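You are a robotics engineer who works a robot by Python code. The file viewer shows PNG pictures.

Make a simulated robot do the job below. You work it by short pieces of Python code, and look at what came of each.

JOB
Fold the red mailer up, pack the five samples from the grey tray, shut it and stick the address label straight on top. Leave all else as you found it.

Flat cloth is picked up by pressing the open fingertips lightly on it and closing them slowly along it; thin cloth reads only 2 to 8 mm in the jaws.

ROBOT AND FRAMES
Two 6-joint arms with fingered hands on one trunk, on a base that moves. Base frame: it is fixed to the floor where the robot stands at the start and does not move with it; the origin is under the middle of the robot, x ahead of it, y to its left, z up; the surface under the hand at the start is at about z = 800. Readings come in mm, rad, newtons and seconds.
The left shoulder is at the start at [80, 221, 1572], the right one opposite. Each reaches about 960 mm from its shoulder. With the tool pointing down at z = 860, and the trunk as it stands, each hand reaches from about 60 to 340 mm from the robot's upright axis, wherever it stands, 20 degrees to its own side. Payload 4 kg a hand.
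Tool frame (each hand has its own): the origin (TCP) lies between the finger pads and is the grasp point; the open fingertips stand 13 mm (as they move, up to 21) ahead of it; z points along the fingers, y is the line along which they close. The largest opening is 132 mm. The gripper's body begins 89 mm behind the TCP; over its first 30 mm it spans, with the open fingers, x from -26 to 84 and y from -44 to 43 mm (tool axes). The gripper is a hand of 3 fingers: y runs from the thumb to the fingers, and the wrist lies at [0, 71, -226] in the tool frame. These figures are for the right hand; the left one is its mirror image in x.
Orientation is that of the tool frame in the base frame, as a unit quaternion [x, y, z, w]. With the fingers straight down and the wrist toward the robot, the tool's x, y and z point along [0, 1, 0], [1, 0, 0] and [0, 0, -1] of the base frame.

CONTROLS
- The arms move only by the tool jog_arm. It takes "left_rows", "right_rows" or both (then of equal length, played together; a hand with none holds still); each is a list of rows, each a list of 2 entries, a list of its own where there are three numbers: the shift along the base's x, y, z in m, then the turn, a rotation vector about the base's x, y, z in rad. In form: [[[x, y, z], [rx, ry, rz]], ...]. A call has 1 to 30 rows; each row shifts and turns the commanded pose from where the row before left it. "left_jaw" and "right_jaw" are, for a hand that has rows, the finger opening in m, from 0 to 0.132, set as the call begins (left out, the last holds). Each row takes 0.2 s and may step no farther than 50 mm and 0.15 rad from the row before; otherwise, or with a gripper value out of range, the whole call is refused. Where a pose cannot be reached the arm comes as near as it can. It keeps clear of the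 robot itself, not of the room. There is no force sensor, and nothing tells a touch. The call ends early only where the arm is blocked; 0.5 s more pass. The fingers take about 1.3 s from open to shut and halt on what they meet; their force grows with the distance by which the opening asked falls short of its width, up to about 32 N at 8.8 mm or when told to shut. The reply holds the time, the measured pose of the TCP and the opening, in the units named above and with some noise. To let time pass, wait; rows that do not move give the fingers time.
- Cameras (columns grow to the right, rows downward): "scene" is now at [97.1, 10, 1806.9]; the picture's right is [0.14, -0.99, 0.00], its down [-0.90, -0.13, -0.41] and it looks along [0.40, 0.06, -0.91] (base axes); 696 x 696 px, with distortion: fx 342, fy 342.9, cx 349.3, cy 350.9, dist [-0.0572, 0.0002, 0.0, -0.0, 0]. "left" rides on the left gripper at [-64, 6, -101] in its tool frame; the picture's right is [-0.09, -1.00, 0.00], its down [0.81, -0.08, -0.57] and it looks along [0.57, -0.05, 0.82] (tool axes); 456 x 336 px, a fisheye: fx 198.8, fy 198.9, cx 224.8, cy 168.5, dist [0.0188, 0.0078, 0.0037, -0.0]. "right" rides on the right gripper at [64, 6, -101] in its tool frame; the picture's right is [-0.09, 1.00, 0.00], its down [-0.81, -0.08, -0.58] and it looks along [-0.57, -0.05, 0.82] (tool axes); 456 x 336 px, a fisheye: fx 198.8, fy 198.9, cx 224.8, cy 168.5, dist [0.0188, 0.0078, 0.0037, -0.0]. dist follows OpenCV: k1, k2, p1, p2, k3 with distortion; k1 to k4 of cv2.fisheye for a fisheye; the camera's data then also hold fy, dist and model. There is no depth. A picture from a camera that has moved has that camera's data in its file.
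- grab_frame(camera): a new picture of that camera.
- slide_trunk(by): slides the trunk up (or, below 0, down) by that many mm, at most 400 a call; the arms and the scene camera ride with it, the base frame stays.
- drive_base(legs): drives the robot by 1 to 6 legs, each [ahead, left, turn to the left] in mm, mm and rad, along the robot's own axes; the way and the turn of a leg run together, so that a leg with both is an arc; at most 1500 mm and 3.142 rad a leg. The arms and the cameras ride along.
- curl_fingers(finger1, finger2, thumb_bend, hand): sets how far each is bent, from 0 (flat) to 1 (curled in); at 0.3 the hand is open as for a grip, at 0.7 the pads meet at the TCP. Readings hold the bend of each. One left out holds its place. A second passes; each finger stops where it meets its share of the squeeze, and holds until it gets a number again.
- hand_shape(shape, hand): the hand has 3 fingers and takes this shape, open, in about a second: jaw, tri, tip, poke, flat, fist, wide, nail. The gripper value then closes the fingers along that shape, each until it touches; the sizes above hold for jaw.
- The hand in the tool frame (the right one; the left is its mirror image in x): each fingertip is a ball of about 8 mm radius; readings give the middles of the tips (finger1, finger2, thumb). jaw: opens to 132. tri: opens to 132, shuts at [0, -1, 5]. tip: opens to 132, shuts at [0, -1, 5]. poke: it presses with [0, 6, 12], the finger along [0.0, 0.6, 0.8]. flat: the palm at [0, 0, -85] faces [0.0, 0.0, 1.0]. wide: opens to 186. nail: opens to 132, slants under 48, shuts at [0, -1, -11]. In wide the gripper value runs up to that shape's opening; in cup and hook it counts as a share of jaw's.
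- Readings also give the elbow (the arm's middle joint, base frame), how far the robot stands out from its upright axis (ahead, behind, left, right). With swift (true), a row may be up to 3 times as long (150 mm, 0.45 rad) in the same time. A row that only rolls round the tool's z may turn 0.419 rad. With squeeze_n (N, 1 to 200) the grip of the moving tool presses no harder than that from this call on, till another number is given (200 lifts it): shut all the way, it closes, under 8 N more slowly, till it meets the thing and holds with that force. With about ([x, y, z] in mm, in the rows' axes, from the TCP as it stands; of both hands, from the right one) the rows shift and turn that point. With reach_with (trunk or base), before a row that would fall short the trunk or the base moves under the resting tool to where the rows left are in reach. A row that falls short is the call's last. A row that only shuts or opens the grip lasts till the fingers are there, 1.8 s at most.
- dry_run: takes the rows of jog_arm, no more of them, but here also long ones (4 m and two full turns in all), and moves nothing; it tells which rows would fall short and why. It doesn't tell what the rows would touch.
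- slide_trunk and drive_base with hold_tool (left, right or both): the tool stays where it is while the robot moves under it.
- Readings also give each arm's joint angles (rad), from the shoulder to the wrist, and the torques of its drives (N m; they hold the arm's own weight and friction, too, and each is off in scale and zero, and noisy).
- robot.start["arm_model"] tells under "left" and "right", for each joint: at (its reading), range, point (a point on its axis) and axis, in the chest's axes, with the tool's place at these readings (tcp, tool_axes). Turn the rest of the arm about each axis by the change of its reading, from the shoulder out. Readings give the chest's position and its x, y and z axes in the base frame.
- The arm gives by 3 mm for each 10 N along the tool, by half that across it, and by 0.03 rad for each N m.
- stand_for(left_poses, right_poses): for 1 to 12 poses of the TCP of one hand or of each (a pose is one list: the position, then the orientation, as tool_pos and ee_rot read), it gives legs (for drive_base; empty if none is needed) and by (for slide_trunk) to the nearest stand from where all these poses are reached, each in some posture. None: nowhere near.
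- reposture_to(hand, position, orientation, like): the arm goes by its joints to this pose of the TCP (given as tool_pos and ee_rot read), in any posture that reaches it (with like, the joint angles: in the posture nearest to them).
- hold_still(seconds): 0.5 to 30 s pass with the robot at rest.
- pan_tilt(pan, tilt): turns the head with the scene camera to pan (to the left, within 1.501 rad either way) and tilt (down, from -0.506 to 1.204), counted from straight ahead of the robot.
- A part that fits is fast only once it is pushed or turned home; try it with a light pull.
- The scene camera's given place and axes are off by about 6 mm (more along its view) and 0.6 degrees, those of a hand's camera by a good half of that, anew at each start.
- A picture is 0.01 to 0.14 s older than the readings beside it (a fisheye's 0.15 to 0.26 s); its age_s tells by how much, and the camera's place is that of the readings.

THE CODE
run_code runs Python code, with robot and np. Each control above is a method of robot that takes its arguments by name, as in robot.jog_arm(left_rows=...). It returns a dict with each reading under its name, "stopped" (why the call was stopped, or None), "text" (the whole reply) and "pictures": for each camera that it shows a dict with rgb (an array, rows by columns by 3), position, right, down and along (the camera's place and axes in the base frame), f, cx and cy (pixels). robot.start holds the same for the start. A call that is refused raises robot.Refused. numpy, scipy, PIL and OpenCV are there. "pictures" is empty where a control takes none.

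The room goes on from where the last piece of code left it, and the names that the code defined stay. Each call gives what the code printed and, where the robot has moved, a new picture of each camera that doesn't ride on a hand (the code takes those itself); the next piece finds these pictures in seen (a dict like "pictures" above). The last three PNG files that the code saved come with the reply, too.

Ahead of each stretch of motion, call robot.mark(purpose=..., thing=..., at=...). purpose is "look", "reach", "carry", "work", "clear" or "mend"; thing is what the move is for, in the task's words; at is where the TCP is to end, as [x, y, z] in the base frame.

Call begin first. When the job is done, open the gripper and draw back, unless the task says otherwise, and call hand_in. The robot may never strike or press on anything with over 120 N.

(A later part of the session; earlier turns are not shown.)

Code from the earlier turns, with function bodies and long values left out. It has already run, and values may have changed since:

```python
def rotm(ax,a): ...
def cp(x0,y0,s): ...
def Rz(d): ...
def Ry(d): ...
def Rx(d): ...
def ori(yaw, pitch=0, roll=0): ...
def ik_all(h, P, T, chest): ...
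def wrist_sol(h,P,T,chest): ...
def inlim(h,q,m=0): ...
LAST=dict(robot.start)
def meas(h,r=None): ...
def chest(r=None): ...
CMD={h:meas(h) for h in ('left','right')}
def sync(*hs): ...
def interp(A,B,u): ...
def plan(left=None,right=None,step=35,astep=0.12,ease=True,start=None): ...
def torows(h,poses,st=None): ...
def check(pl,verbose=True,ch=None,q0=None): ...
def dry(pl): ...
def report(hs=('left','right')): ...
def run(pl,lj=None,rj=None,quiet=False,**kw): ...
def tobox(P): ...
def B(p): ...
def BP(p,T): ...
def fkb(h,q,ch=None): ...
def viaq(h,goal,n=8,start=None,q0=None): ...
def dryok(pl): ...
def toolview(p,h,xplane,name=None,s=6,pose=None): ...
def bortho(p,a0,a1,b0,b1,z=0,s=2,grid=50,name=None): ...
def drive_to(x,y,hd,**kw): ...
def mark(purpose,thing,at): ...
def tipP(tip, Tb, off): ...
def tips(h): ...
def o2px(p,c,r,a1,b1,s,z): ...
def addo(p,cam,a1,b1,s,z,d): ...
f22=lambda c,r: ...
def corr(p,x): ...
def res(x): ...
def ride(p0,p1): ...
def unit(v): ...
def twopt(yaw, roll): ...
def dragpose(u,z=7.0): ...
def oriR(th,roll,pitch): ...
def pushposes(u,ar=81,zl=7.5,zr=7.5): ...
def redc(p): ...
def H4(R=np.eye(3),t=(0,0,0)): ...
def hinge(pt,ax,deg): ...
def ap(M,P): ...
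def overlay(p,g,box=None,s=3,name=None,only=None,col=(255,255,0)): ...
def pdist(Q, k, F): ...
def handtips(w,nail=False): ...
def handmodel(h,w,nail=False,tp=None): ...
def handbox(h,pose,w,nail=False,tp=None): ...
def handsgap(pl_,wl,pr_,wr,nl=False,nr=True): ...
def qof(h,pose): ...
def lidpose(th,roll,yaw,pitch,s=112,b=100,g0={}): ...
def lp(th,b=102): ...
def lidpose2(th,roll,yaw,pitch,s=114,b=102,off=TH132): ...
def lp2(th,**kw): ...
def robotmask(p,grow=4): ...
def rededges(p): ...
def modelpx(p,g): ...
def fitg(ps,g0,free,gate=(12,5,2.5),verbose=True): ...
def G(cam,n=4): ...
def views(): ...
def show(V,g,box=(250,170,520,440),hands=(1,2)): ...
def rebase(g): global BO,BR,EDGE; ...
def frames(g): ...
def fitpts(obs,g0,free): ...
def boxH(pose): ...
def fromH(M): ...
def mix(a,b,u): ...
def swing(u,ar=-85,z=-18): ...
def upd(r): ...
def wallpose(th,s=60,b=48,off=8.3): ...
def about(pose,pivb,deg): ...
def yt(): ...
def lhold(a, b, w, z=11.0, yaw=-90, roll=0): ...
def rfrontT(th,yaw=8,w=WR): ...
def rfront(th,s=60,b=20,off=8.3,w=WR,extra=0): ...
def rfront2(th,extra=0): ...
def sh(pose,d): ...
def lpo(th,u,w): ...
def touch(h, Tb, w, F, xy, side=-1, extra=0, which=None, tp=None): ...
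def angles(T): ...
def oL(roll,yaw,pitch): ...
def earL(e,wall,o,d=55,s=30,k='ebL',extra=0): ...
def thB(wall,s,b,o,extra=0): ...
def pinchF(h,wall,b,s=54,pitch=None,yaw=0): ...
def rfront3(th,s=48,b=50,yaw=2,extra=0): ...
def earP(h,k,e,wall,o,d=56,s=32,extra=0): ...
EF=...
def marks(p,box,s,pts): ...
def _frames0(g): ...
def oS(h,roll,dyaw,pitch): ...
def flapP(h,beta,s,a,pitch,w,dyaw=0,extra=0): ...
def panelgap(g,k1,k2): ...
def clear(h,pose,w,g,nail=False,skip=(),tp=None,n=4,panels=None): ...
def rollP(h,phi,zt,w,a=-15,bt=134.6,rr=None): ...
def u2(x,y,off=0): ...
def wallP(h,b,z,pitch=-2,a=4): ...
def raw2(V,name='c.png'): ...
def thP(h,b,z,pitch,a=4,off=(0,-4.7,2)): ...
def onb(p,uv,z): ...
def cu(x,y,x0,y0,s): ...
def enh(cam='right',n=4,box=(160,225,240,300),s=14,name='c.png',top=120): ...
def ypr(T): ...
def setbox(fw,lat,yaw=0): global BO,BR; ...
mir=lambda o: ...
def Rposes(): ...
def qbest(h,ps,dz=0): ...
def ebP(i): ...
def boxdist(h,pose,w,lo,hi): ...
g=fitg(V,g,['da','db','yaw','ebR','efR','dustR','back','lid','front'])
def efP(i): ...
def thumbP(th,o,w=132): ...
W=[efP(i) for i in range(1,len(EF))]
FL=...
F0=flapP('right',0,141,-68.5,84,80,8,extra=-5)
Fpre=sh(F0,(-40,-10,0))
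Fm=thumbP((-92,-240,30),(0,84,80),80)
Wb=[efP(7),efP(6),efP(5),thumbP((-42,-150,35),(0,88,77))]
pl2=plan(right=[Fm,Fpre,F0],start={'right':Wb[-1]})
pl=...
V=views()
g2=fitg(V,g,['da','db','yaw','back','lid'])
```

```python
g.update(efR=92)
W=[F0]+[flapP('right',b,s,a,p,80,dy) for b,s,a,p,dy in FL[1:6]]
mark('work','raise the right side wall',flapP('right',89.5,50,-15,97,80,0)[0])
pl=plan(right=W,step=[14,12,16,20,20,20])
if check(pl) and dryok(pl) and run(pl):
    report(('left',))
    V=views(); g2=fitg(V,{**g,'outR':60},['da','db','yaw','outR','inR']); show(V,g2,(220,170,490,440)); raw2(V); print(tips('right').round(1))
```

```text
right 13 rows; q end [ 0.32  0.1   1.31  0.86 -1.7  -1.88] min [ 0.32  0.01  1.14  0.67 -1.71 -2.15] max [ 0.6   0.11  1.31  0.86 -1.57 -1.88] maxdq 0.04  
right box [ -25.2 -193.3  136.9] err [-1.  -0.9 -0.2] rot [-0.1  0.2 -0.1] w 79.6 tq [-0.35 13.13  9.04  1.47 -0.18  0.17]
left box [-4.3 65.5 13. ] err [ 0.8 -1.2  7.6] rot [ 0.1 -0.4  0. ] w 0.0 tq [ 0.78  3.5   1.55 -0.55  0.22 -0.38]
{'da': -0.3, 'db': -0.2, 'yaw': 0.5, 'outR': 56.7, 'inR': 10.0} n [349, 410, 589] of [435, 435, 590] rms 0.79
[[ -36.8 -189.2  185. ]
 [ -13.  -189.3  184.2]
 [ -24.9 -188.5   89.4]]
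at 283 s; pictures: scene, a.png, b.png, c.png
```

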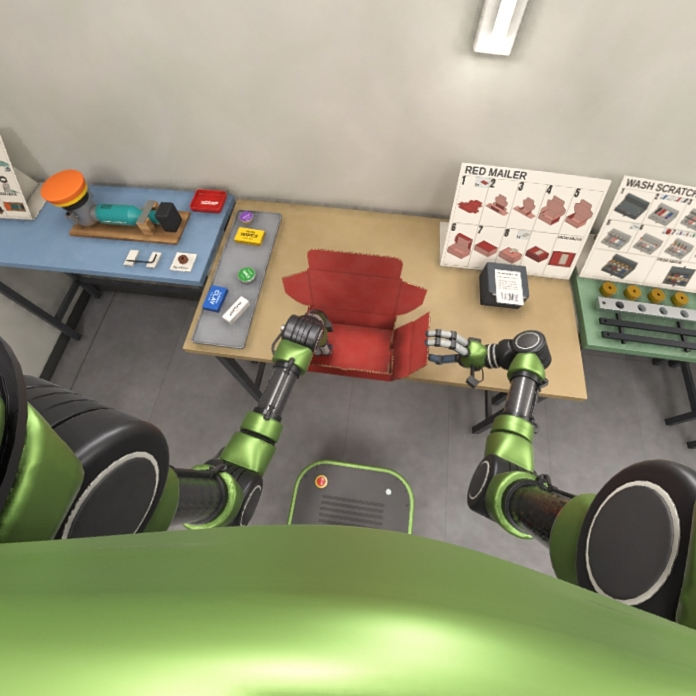

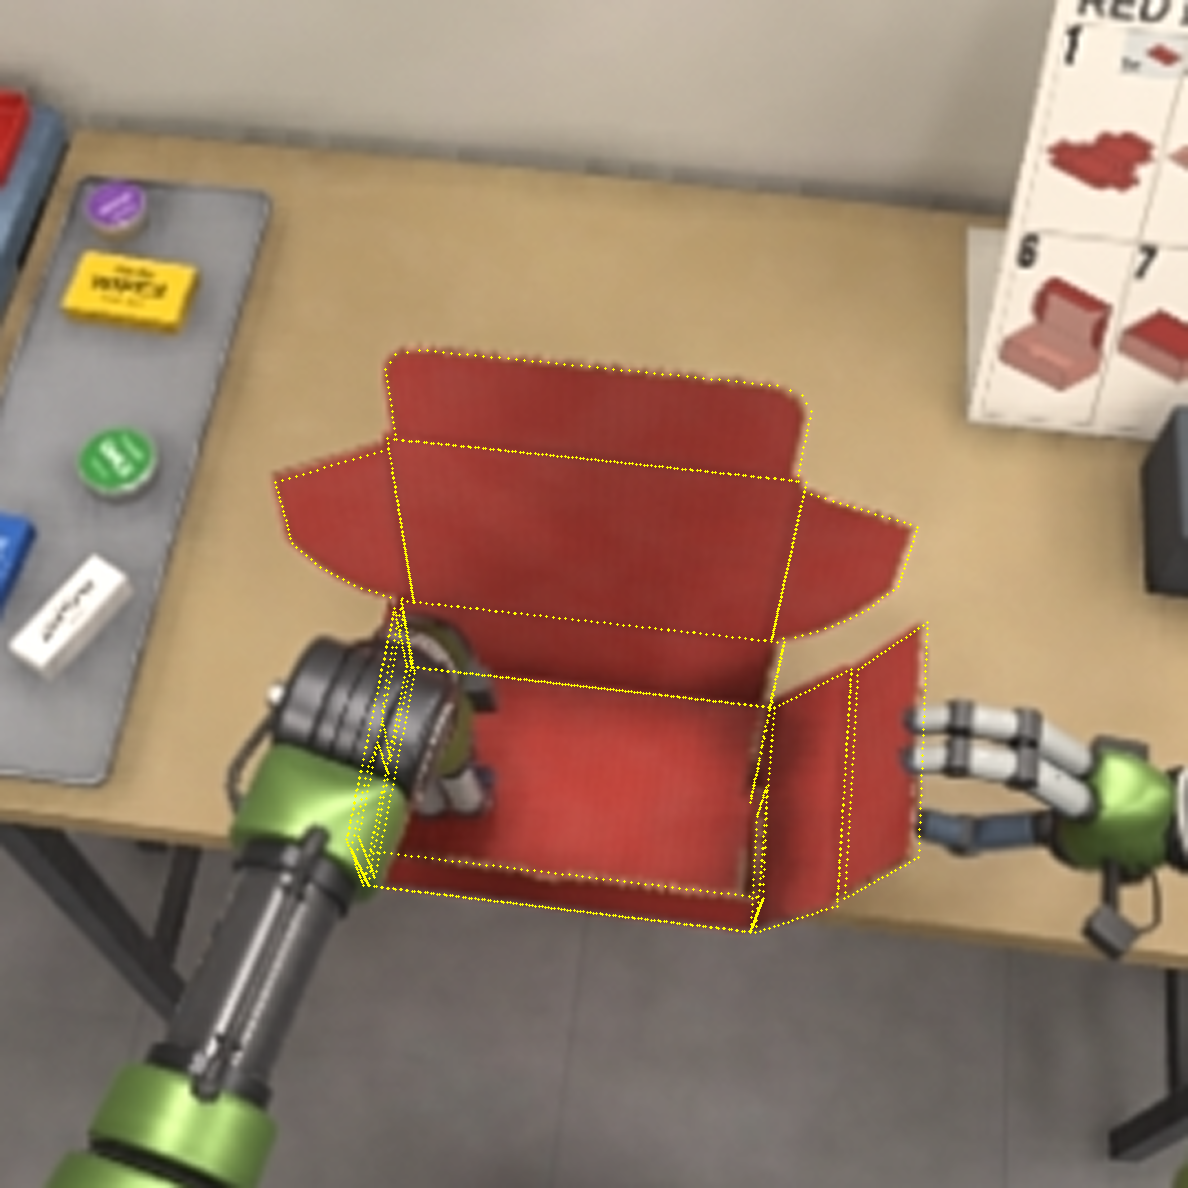

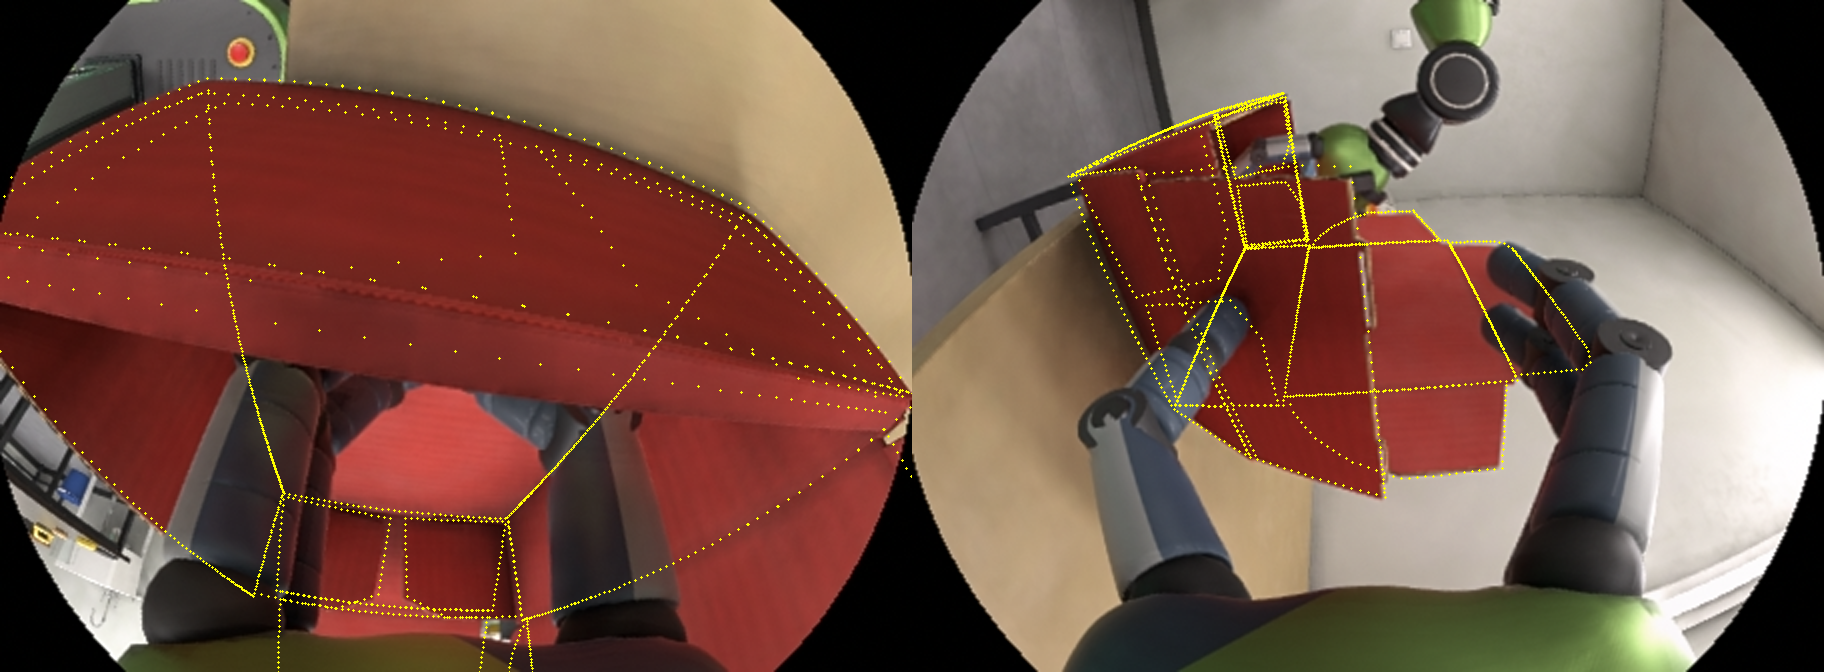

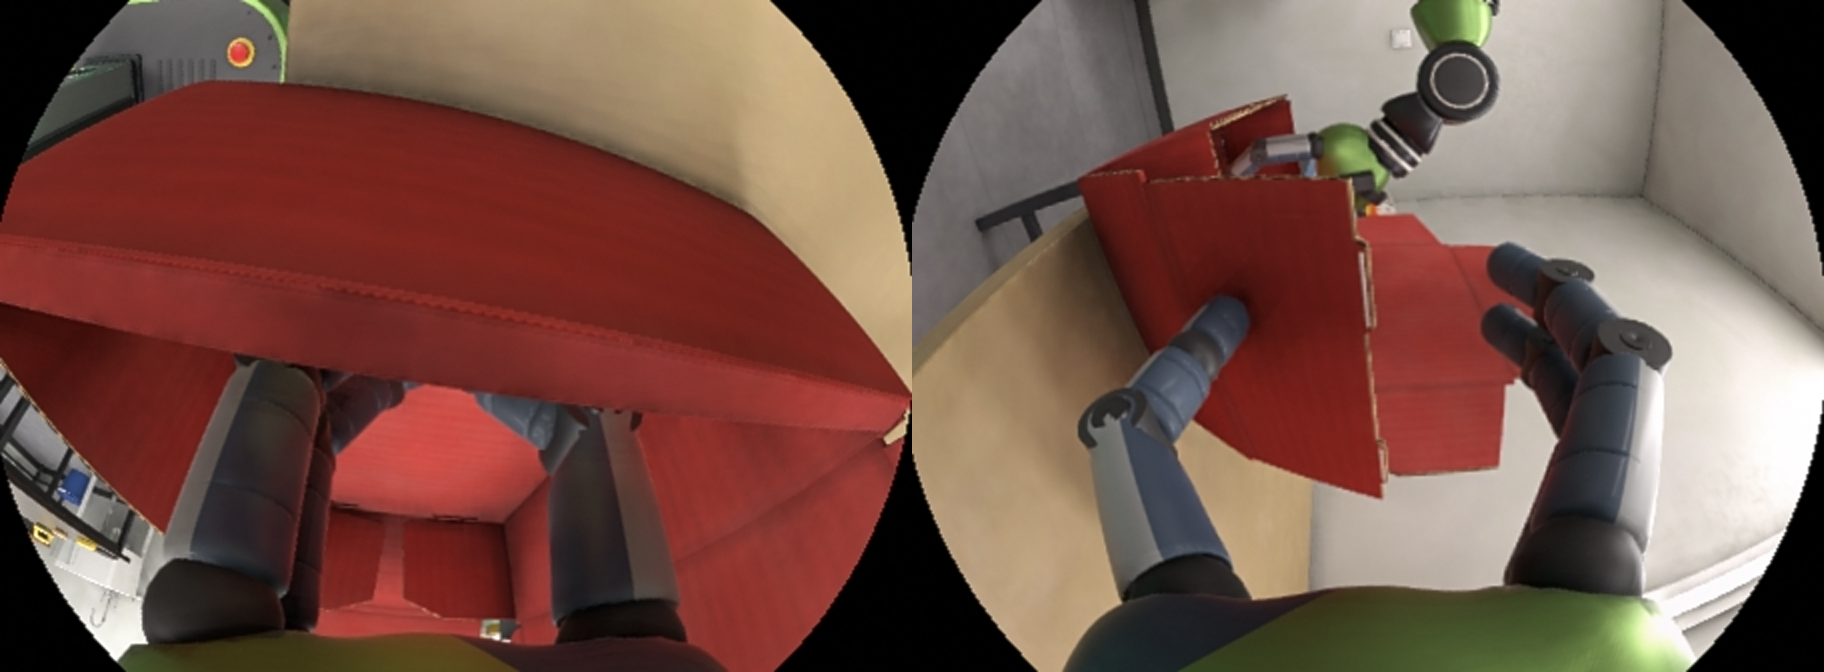

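```python
W=[flapP('right',b,s,a,p,80,dy) for b,s,a,p,dy in [(75,97,-19,94,1),(85,88,-14,96,0),(89.5,50,-10,97,0)]]
pl=plan(right=W,step=18)
if check(pl) and dryok(pl) and run(pl):
    report(('left',))
    V=views(); g2=fitg(V,{**g,'outR':88,'inR':6},['da','db','yaw','outR','inR']); show(V,g2,(220,170,490,440)); raw2(V); print(tips('right').round(1))
for phi,zt in [(5,66),(20,66),(40,66),(60,65),(80,62),(100,58),(120,53),(133,46)]:
    ps,r,pit,f=rollP('right',phi,zt,50,a=0); gg={**g,'outR':90,'stripR':phi/2,'inR':phi/2}
    print(phi,tobox(ps[0]).round(0),round(r),round(pit),clear('right',ps,50,gg,n=4),handsgap(CMD['left'],0,ps,50,nr=False))
```

```text
right 6 rows; q end [ 0.21  0.2   1.    0.96 -1.54 -1.99] min [ 0.21  0.1   1.    0.88 -1.69 -1.99] max [ 0.3   0.2   1.31  0.96 -1.54 -1.86] maxdq 0.09  
right box [  -9.4 -146.3   99.3] err [ 0.6 -1.   0. ] rot [-0.3  0.1 -0.2] w 80.6 tq [-0.73 13.53  7.98  1.03 -0.25  0.11]
left box [-4.3 65.5 13. ] err [ 0.8 -1.2  7.6] rot [ 0.1 -0.4  0. ] w 0.0 tq [ 0.81  3.64  1.33 -0.54  0.25 -0.34]
{'da': 0.8, 'db': 0.5, 'yaw': 1.3, 'outR': 88.2, 'inR': 4.9} n [365, 408, 379] of [456, 434, 379] rms 0.69
[[ -21.3 -146.6  147.5]
 [   2.5 -145.9  146.9]
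 [  -8.9 -136.6   50.8]]
5 [   0. -137.  100.] 49 86 [('outR/thtip', 0.1), ('inR/f1tip', 0.4), ('stripR/thtip', 4.6), ('efR/thtip', 8.5)] (172, 'palm', 'f1tip')
20 [  -0. -130.  100.] 47 75 [('outR/thtip', 0.1), ('inR/f1tip', 0.4), ('stripR/thtip', 4.6), ('efR/thtip', 8.4)] (159, 'palm', 'f1tip')
40 [   0. -121.   98.] 46 60 [('outR/thtip', 0.0), ('inR/f1tip', 0.3), ('stripR/thtip', 4.7), ('efR/thtip', 8.4)] (143, 'palm', 'f1tip')
60 [   0. -114.   92.] 45 46 [('outR/thtip', -0.0), ('inR/f1tip', 0.2), ('stripR/thtip', 5.4), ('efR/thtip', 8.2)] (131, 'palm', 'f1tip')
80 [   0. -109.   84.] 45 33 [('outR/thtip', -0.0), ('inR/f1tip', -0.0), ('stripR/thtip', 7.9), ('efR/thtip', 8.0)] (121, 'palm', 'f1mid')
100 [  -0. -105.   74.] 47 21 [('inR/f2tip', -0.2), ('outR/thtip', -0.0), ('efR/thtip', 7.9), ('stripR/thtip', 11.0)] (103, 'palm', 'f1mid')
120 [   0. -101.   61.] 54 7 [('inR/f2tip', -0.3), ('outR/thtip', -0.0), ('efR/thtip', 7.7), ('stripR/thtip', 11.7)] (66, 'wrist', 'wrist')
133 [   0. -101.   49.] 62 -2 [('inR/f2tip', -0.4), ('outR/thtip', 0.0), ('efR/thtip', 7.5), ('stripR/thmid', 11.9)] (31, 'wrist', 'wrist')
at 284 s; pictures: scene, a.png, b.png, c.png
```

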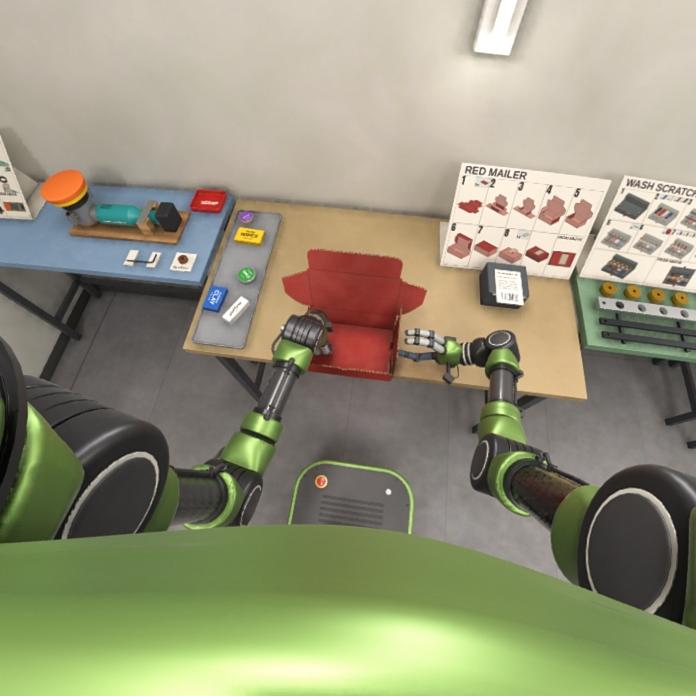

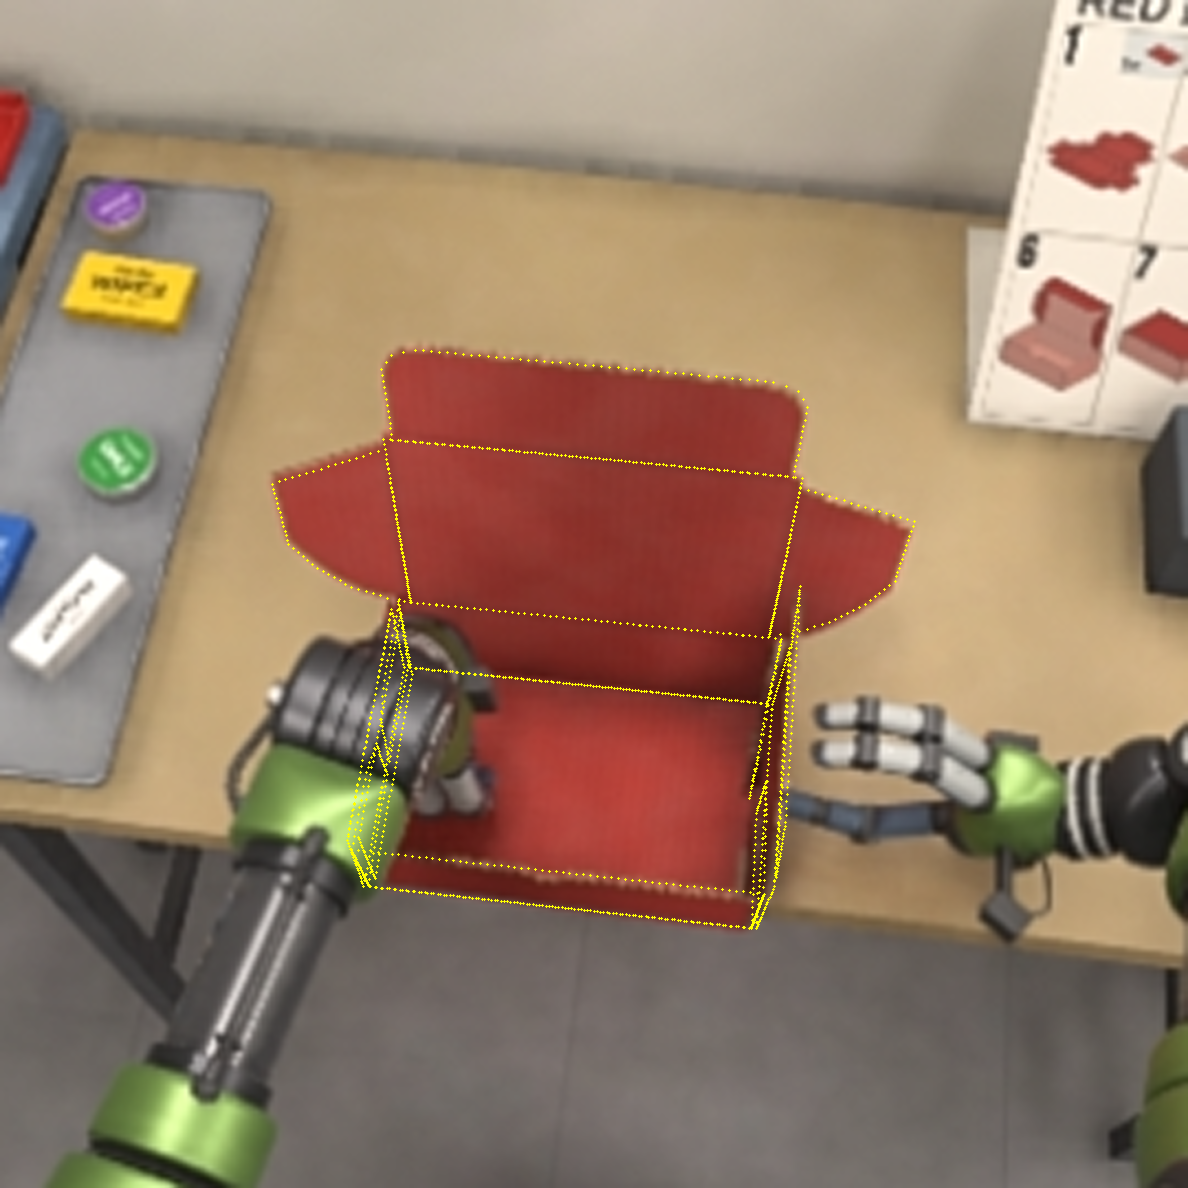

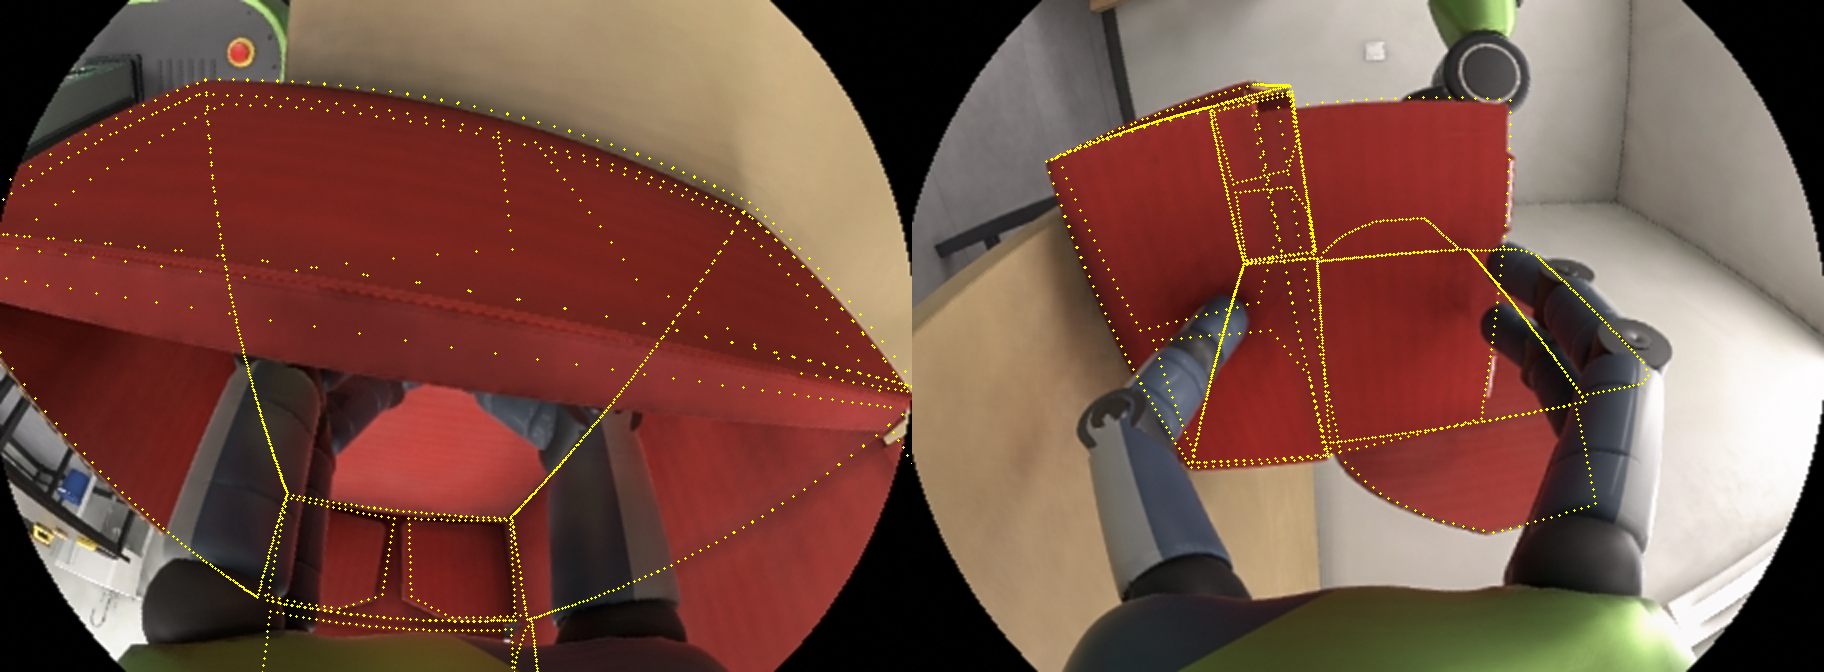

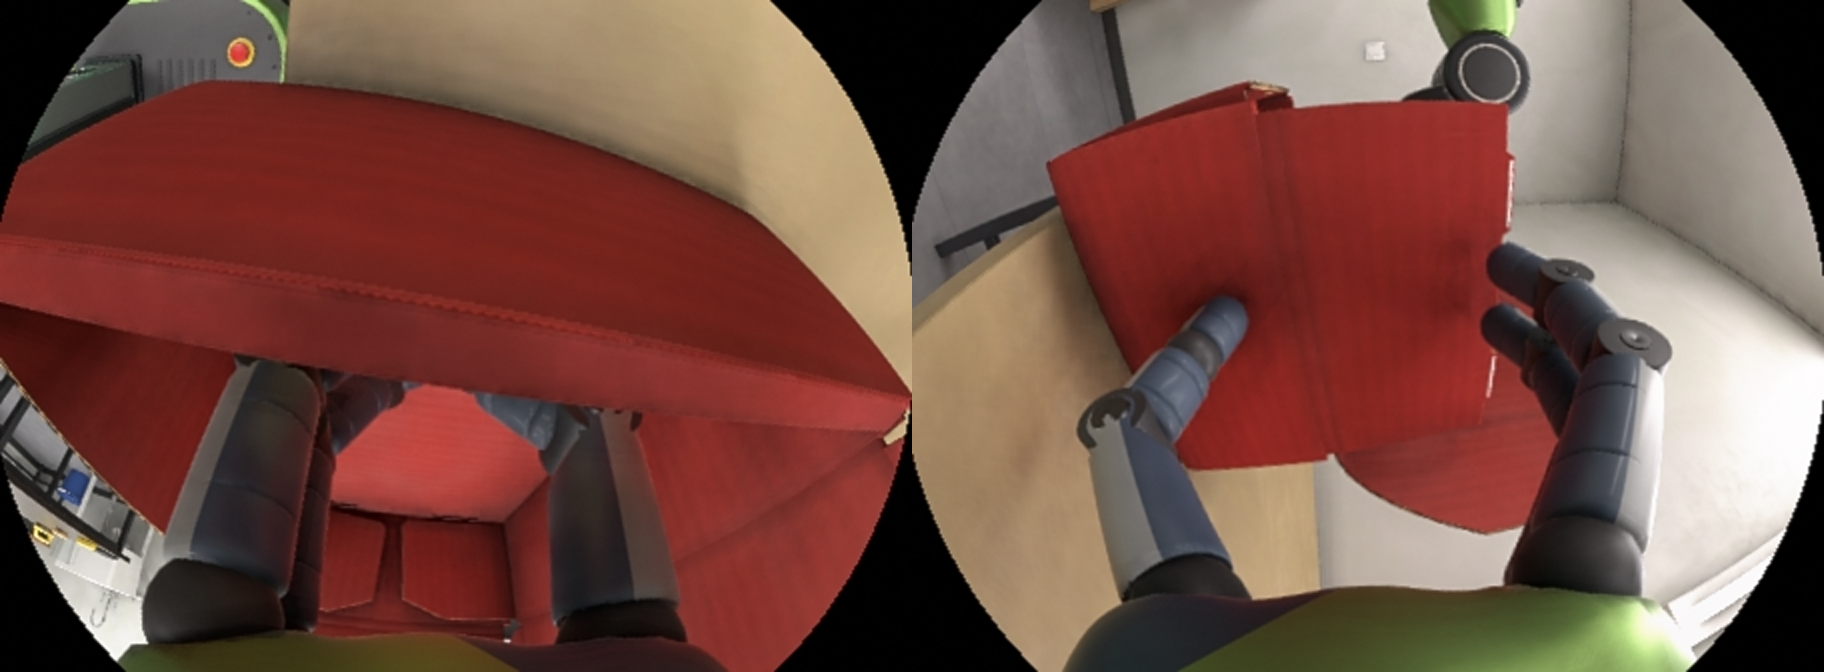

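```python
g.update(yaw=0.5,outR=89)
W=[rollP('right',phi,zt,50,a=a,bt=134.6)[0] for phi,zt,a in [(5,66,-8),(20,66,-6),(40,66,-4),(60,65,-2),(80,62,0),(100,58,1)]]
mark('work','roll the right inner wall in',rollP('right',133,46,50,a=1)[0][0])
pl=plan(right=W,step=20,astep=0.10)
if check(pl) and dryok(pl) and run(pl,rj=50):
    report(('left',))
    V=views(); g2=fitg(V,{**g,'outR':90,'stripR':60,'inR':38},['da','db','yaw']); show(V,g2,(220,170,490,440)); raw2(V); print(tips('right').round(1))
```

```text
right 15 rows; q end [-0.39  0.19  1.52 -0.32 -1.83 -1.24] min [-0.39  0.08  1.06 -0.32 -1.83 -1.95] max [ 0.2   0.19  1.6   0.92 -1.54 -1.24] maxdq 0.11  
right box [  -0.2 -103.9   75.6] err [-1.2  0.6  1.4] rot [ 0.2 -0.3 -0.3] w 48.8 tq [-0.01 15.66  7.87  0.01 -0.11  0.12]
left box [-4.2 65.6 13. ] err [ 0.9 -1.1  7.6] rot [ 0.1 -0.4  0. ] w 0.0 tq [ 1.17  3.26  1.48 -0.74  0.14 -0.37]
{'da': 1.9, 'db': 0.6, 'yaw': 0.9} n [223, 405, 479] of [309, 430, 520] rms 0.72
[[ -12.3  -72.2   82.1]
 [  12.1  -72.2   82.1]
 [  -0.2 -134.4   59.3]]
at 288 s; pictures: scene, a.png, b.png, c.png
```

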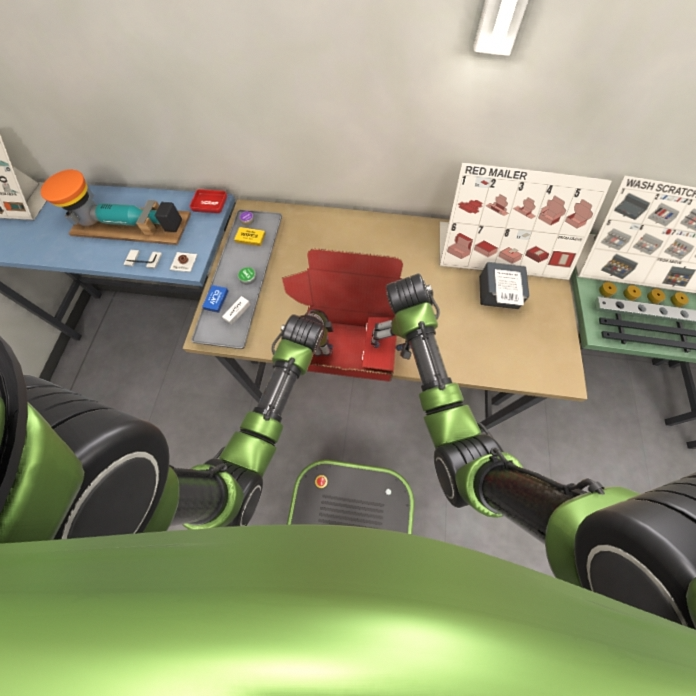

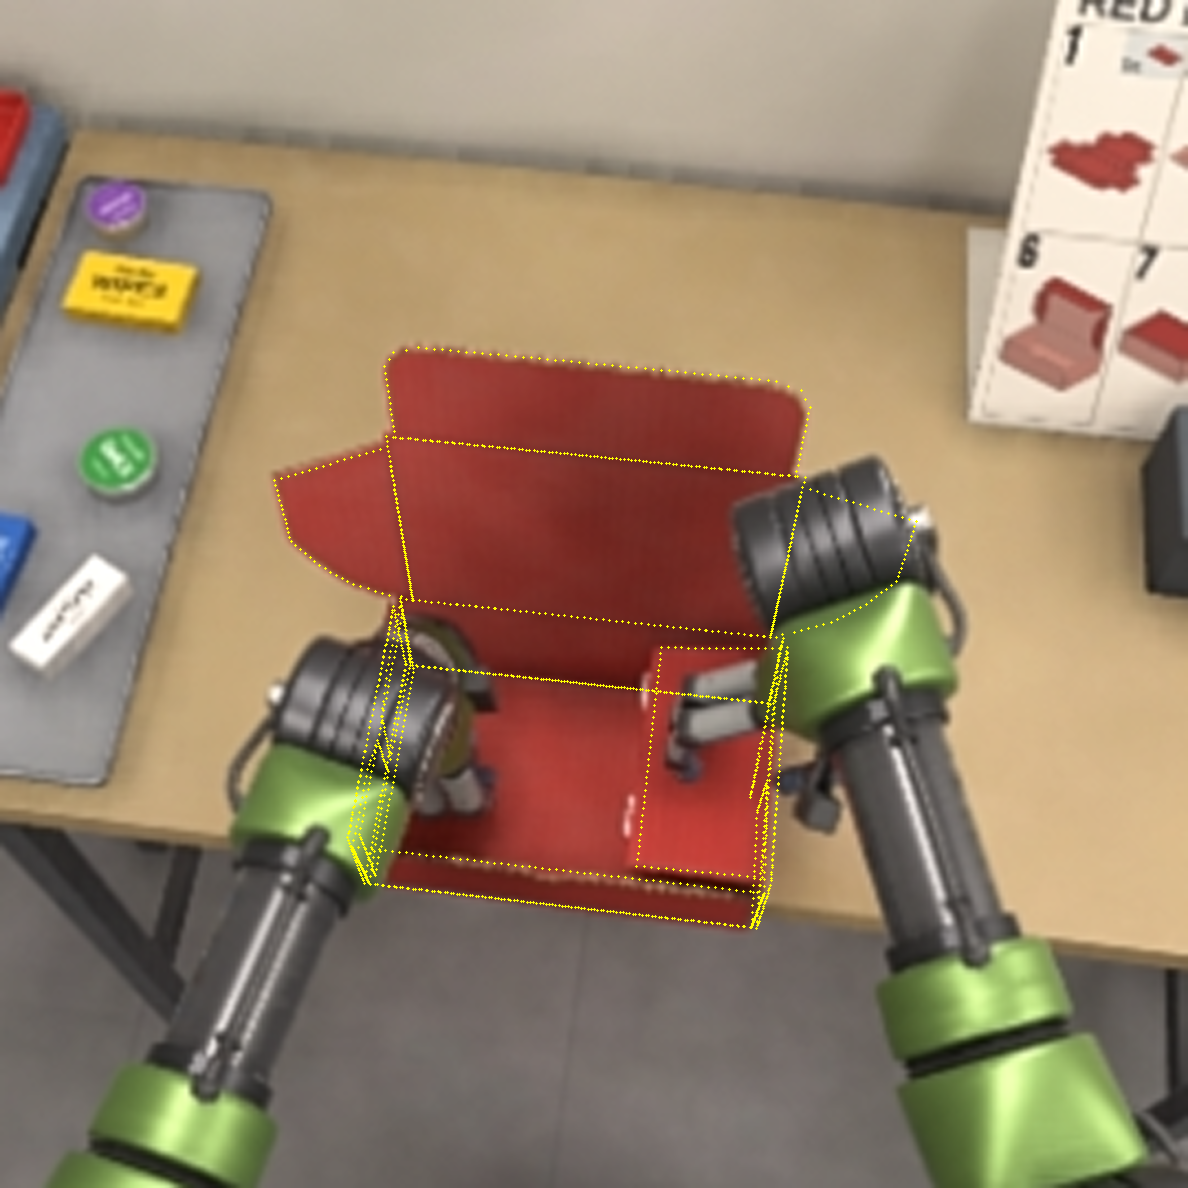

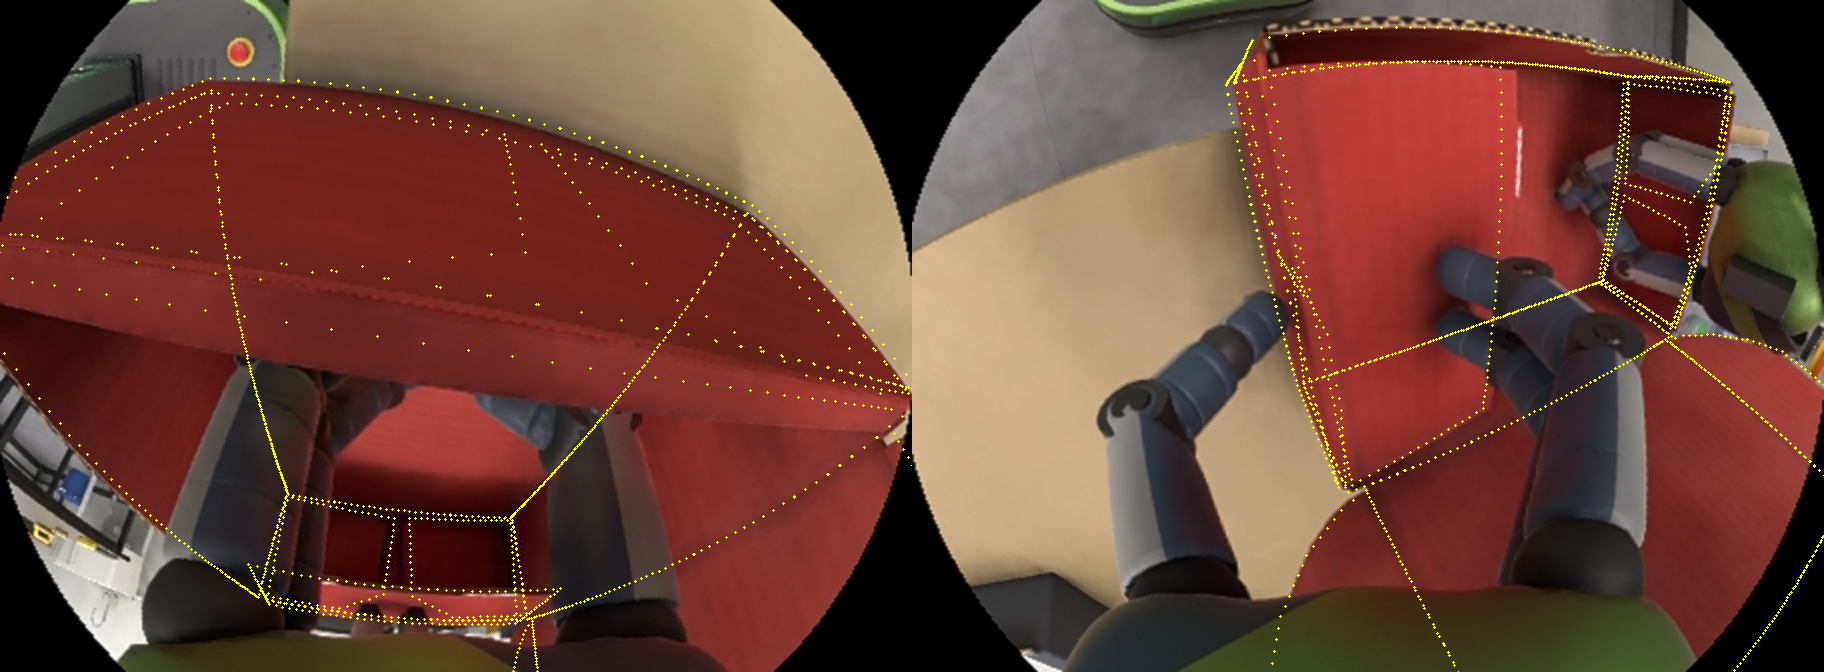

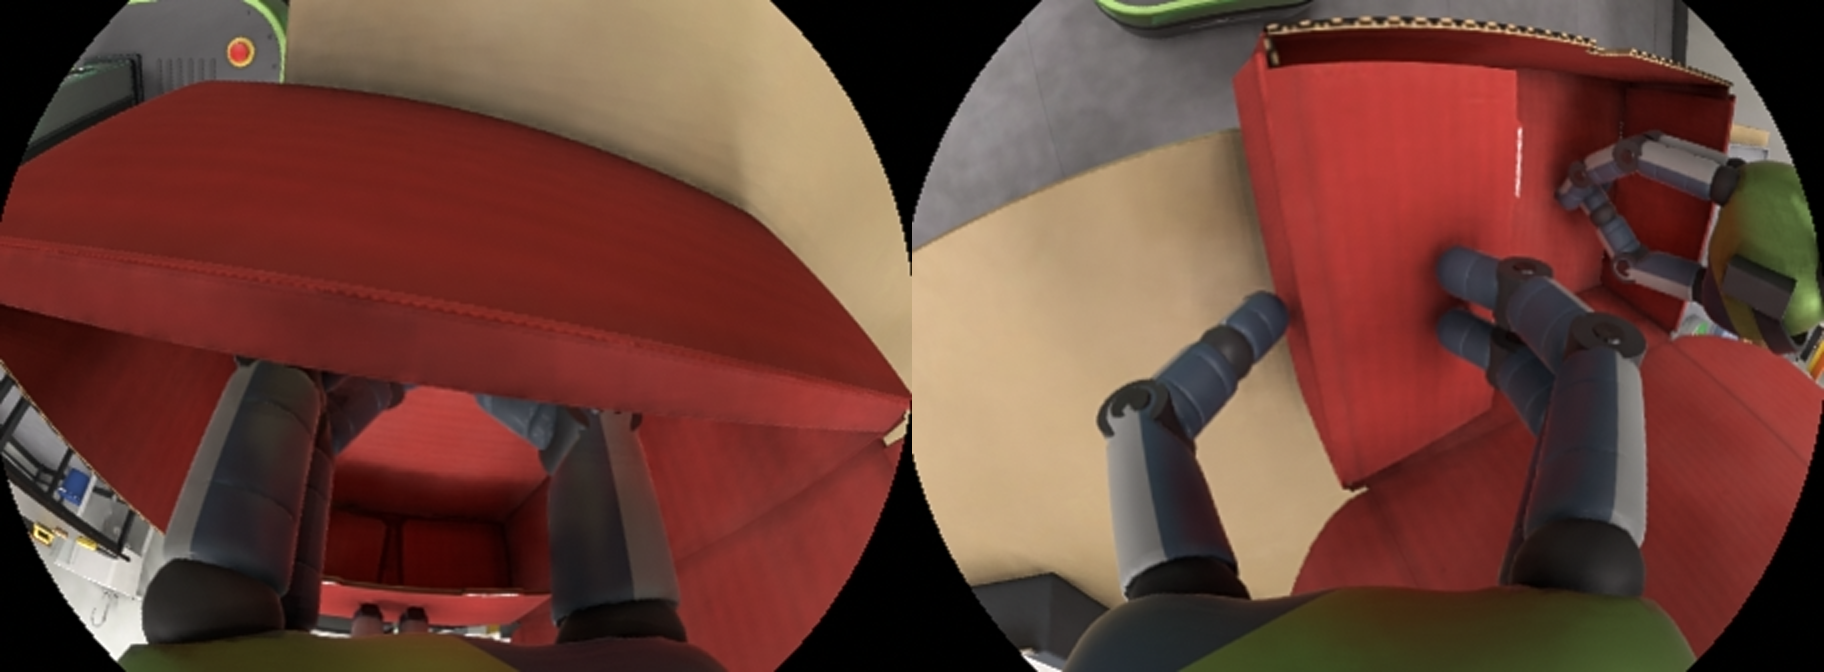

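```python
W=[rollP('right',phi,zt,50,a=2)[0] for phi,zt in [(110,56),(120,53),(133,46)]]+[wallP('right',104.5,41.5,-2,2)]
pl=plan(right=W,step=20,astep=0.09)
ok=check(pl) and dryok(pl) and run(pl)
mark('work','press the right inner wall out against the ears',wallP('right',121,32)[0])
for w,b,z in [(37,111,37),(24,116,33)]:
    if not ok: break
    ps=wallP('right',b,z,-2,2); pl=plan(right=[ps],step=5,ease=False)
    ok=check(pl,False) and run(pl,rj=w)
print(tips('right').round(1)); report(('left',))
V=views(); raw2(V,'b.png'); enh('left',3,(150,225,290,325),9,'c.png',150);
```

```text
right 6 rows; q end [-0.57  0.32  1.21 -0.64 -1.91 -1.11] min [-0.57  0.2   1.21 -0.64 -1.92 -1.23] max [-0.41  0.32  1.5  -0.36 -1.84 -1.11] maxdq 0.08  
right box [   1.9 -104.    46.8] err [-0.1  0.3  0.8] rot [ 0.3 -0.4  0.2] w 50.0 tq [ 1.21 17.22  7.14 -0.64 -0.06  0.18]
right box [   1.9 -109.7   42.8] err [-0.1  1.2  1.3] rot [ 0.3 -0.4  0.2] w 40.5 tq [ 3.19 17.73  7.6  -1.14 -0.45  0.12]
right box [   1.9 -114.6   38.9] err [-0.1  1.3  1.4] rot [ 0.1 -0.4  0.1] w 31.5 tq [ 2.78 16.59  7.63 -1.13 -0.52  0.09]
[[ -10.5  -89.9   33.1]
 [  14.6  -89.7   33.7]
 [   1.7 -134.7   36.7]]
left box [-4.1 65.6 13. ] err [ 1.  -1.1  7.6] rot [ 0.  -0.4  0. ] w 0.0 tq [ 1.56  3.01  1.65 -1.05  0.03 -0.48]
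at 292 s; pictures: scene, b.png, c.png
```

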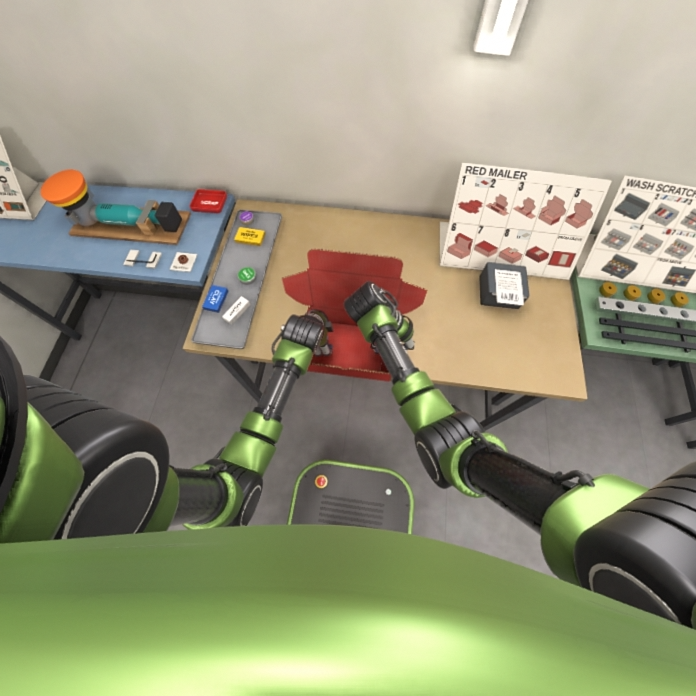

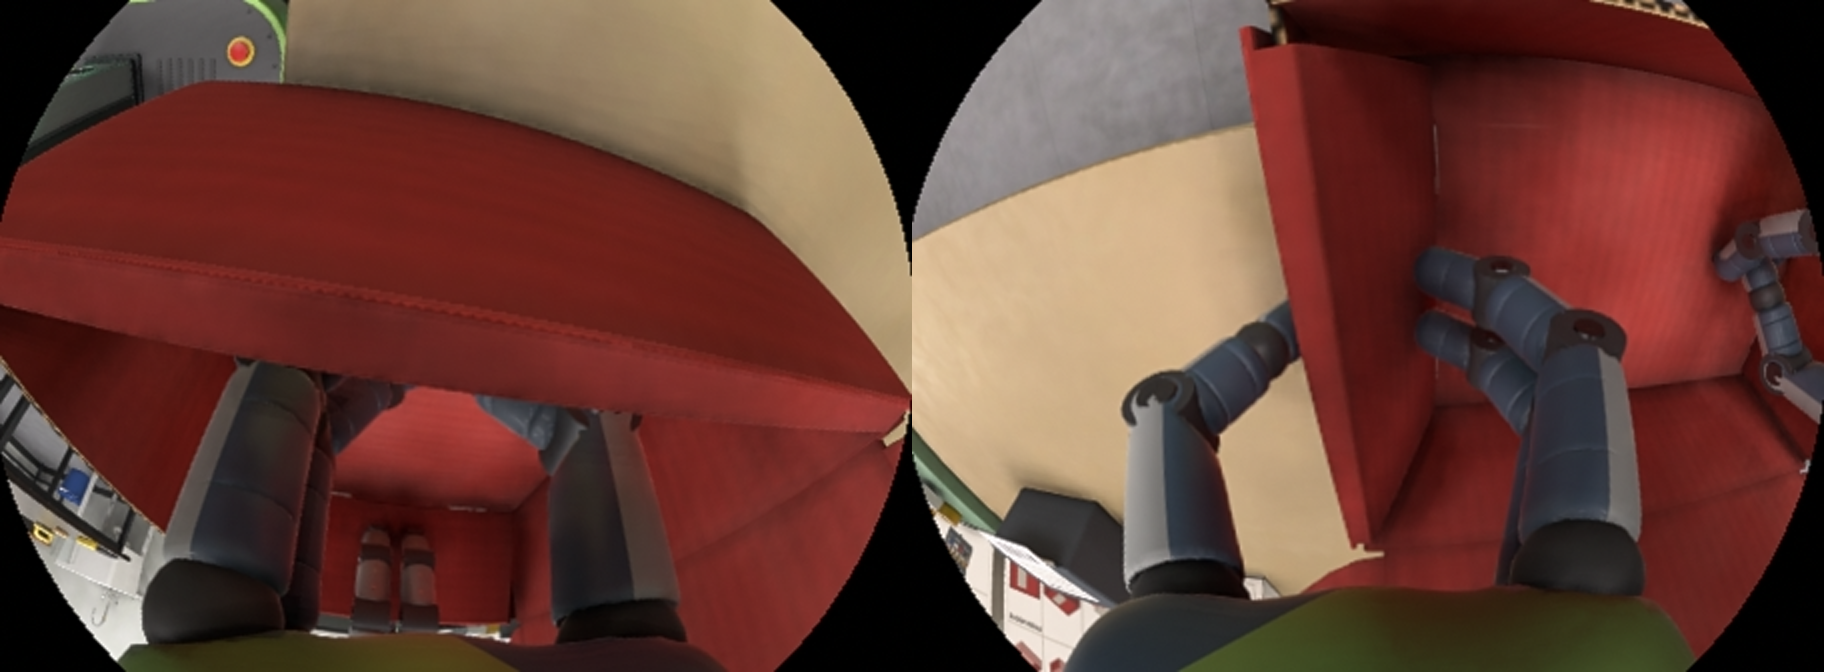

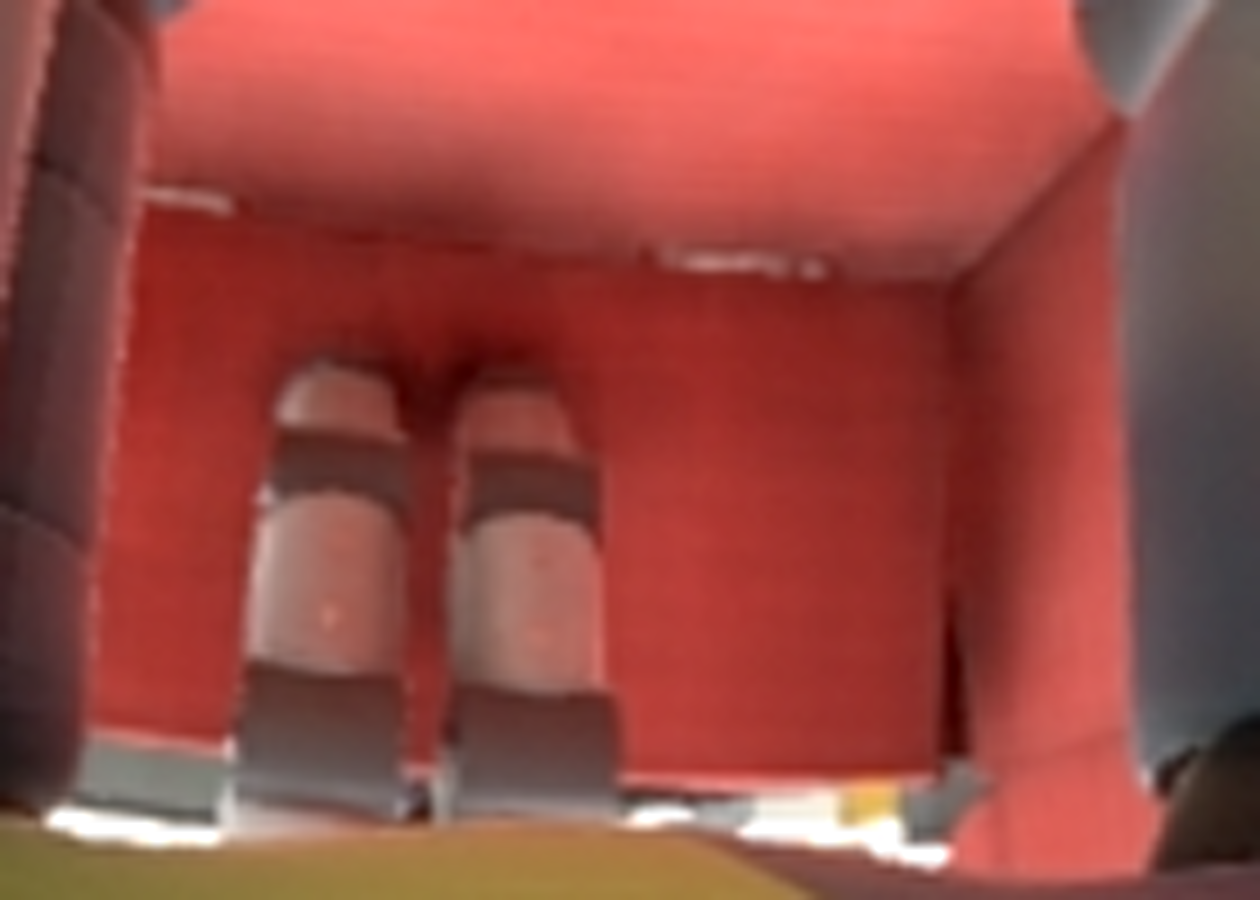

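```python
p1=wallP('right',120,32,0,2); ps=thP('right',128,35,11,a=2)
pl=plan(right=[p1,ps],step=3,astep=0.045,ease=False); pl['right']+=[ps]
print(len(pl['right']))
if check(pl): run(pl,rj=0); print(LAST['text'][:700])
print(tips('right').round(1)); report(('left',))
V=views(); raw2(V,'b.png'); enh('left',3,(150,225,290,325),9,'c.png',150);
```

```text
7
right 7 rows; q end [-0.44  0.22  1.37 -0.47 -1.8  -1.2 ] min [-0.54  0.22  1.24 -0.63 -1.88 -1.2 ] max [-0.44  0.29  1.37 -0.47 -1.8  -1.13] maxdq 0.04  
right box [   1.5 -123.3   39. ] err [-0.5  0.5  1.1] rot [-0.1 -0.3  0.2] w 12.5 tq [ 1.49 17.58  9.26 -0.44 -0.57 -0.11]
clock: 295.1
left_tool_pos: [374.0, 253.6, 813.1]
left_ee_rot: [0.786, -0.613, 0.064, 0.046]
left_gripper_width: 0.0
left_shape: jaw
left_bend: [0.76, 0.74, 0.75]
left_fingertips: [[-11.3, -4.0, -0.9], [12.0, -1.6, 2.3], [0.2, 4.4, -0.5]]
left_joint angles: [-0.178, -0.113, 0.0, 1.653, -0.124, -0.831, -2.712]
left_joint torques: [1.11, 3.4, 1.35, 1.67, -0.8, 0.03, -0.4]
left_elbow: [-43.9, 299.3, 1083.1]
right_tool_pos: [399.2, 66.3, 839.0]
right_ee_rot: [-0.055, 0.994, 0.095, -0.003]
right_gripper_width: 12.5
right_shape: jaw
right_bend: [0.68, 0.68, 0.68]
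right_fingertips: [[11.7, 11.7, 4.0], [-12.9, 12.3, 3.8], [-0.3, -8.2, 1.8]]
right_joint angles: [-0.442, 0.206, 0.0, 1.395, -0.473, -1.
[[ -10.3 -111.1   37.2]
 [  14.3 -110.4   37.7]
 [   1.8 -131.    35.7]]
left box [-3.8 65.6 13.1] err [ 1.3 -1.1  7.7] rot [ 0.  -0.4  0. ] w 0.0 tq [ 1.11  3.4   1.67 -0.8   0.03 -0.4 ]
at 295 s; pictures: scene, b.png, c.png
```

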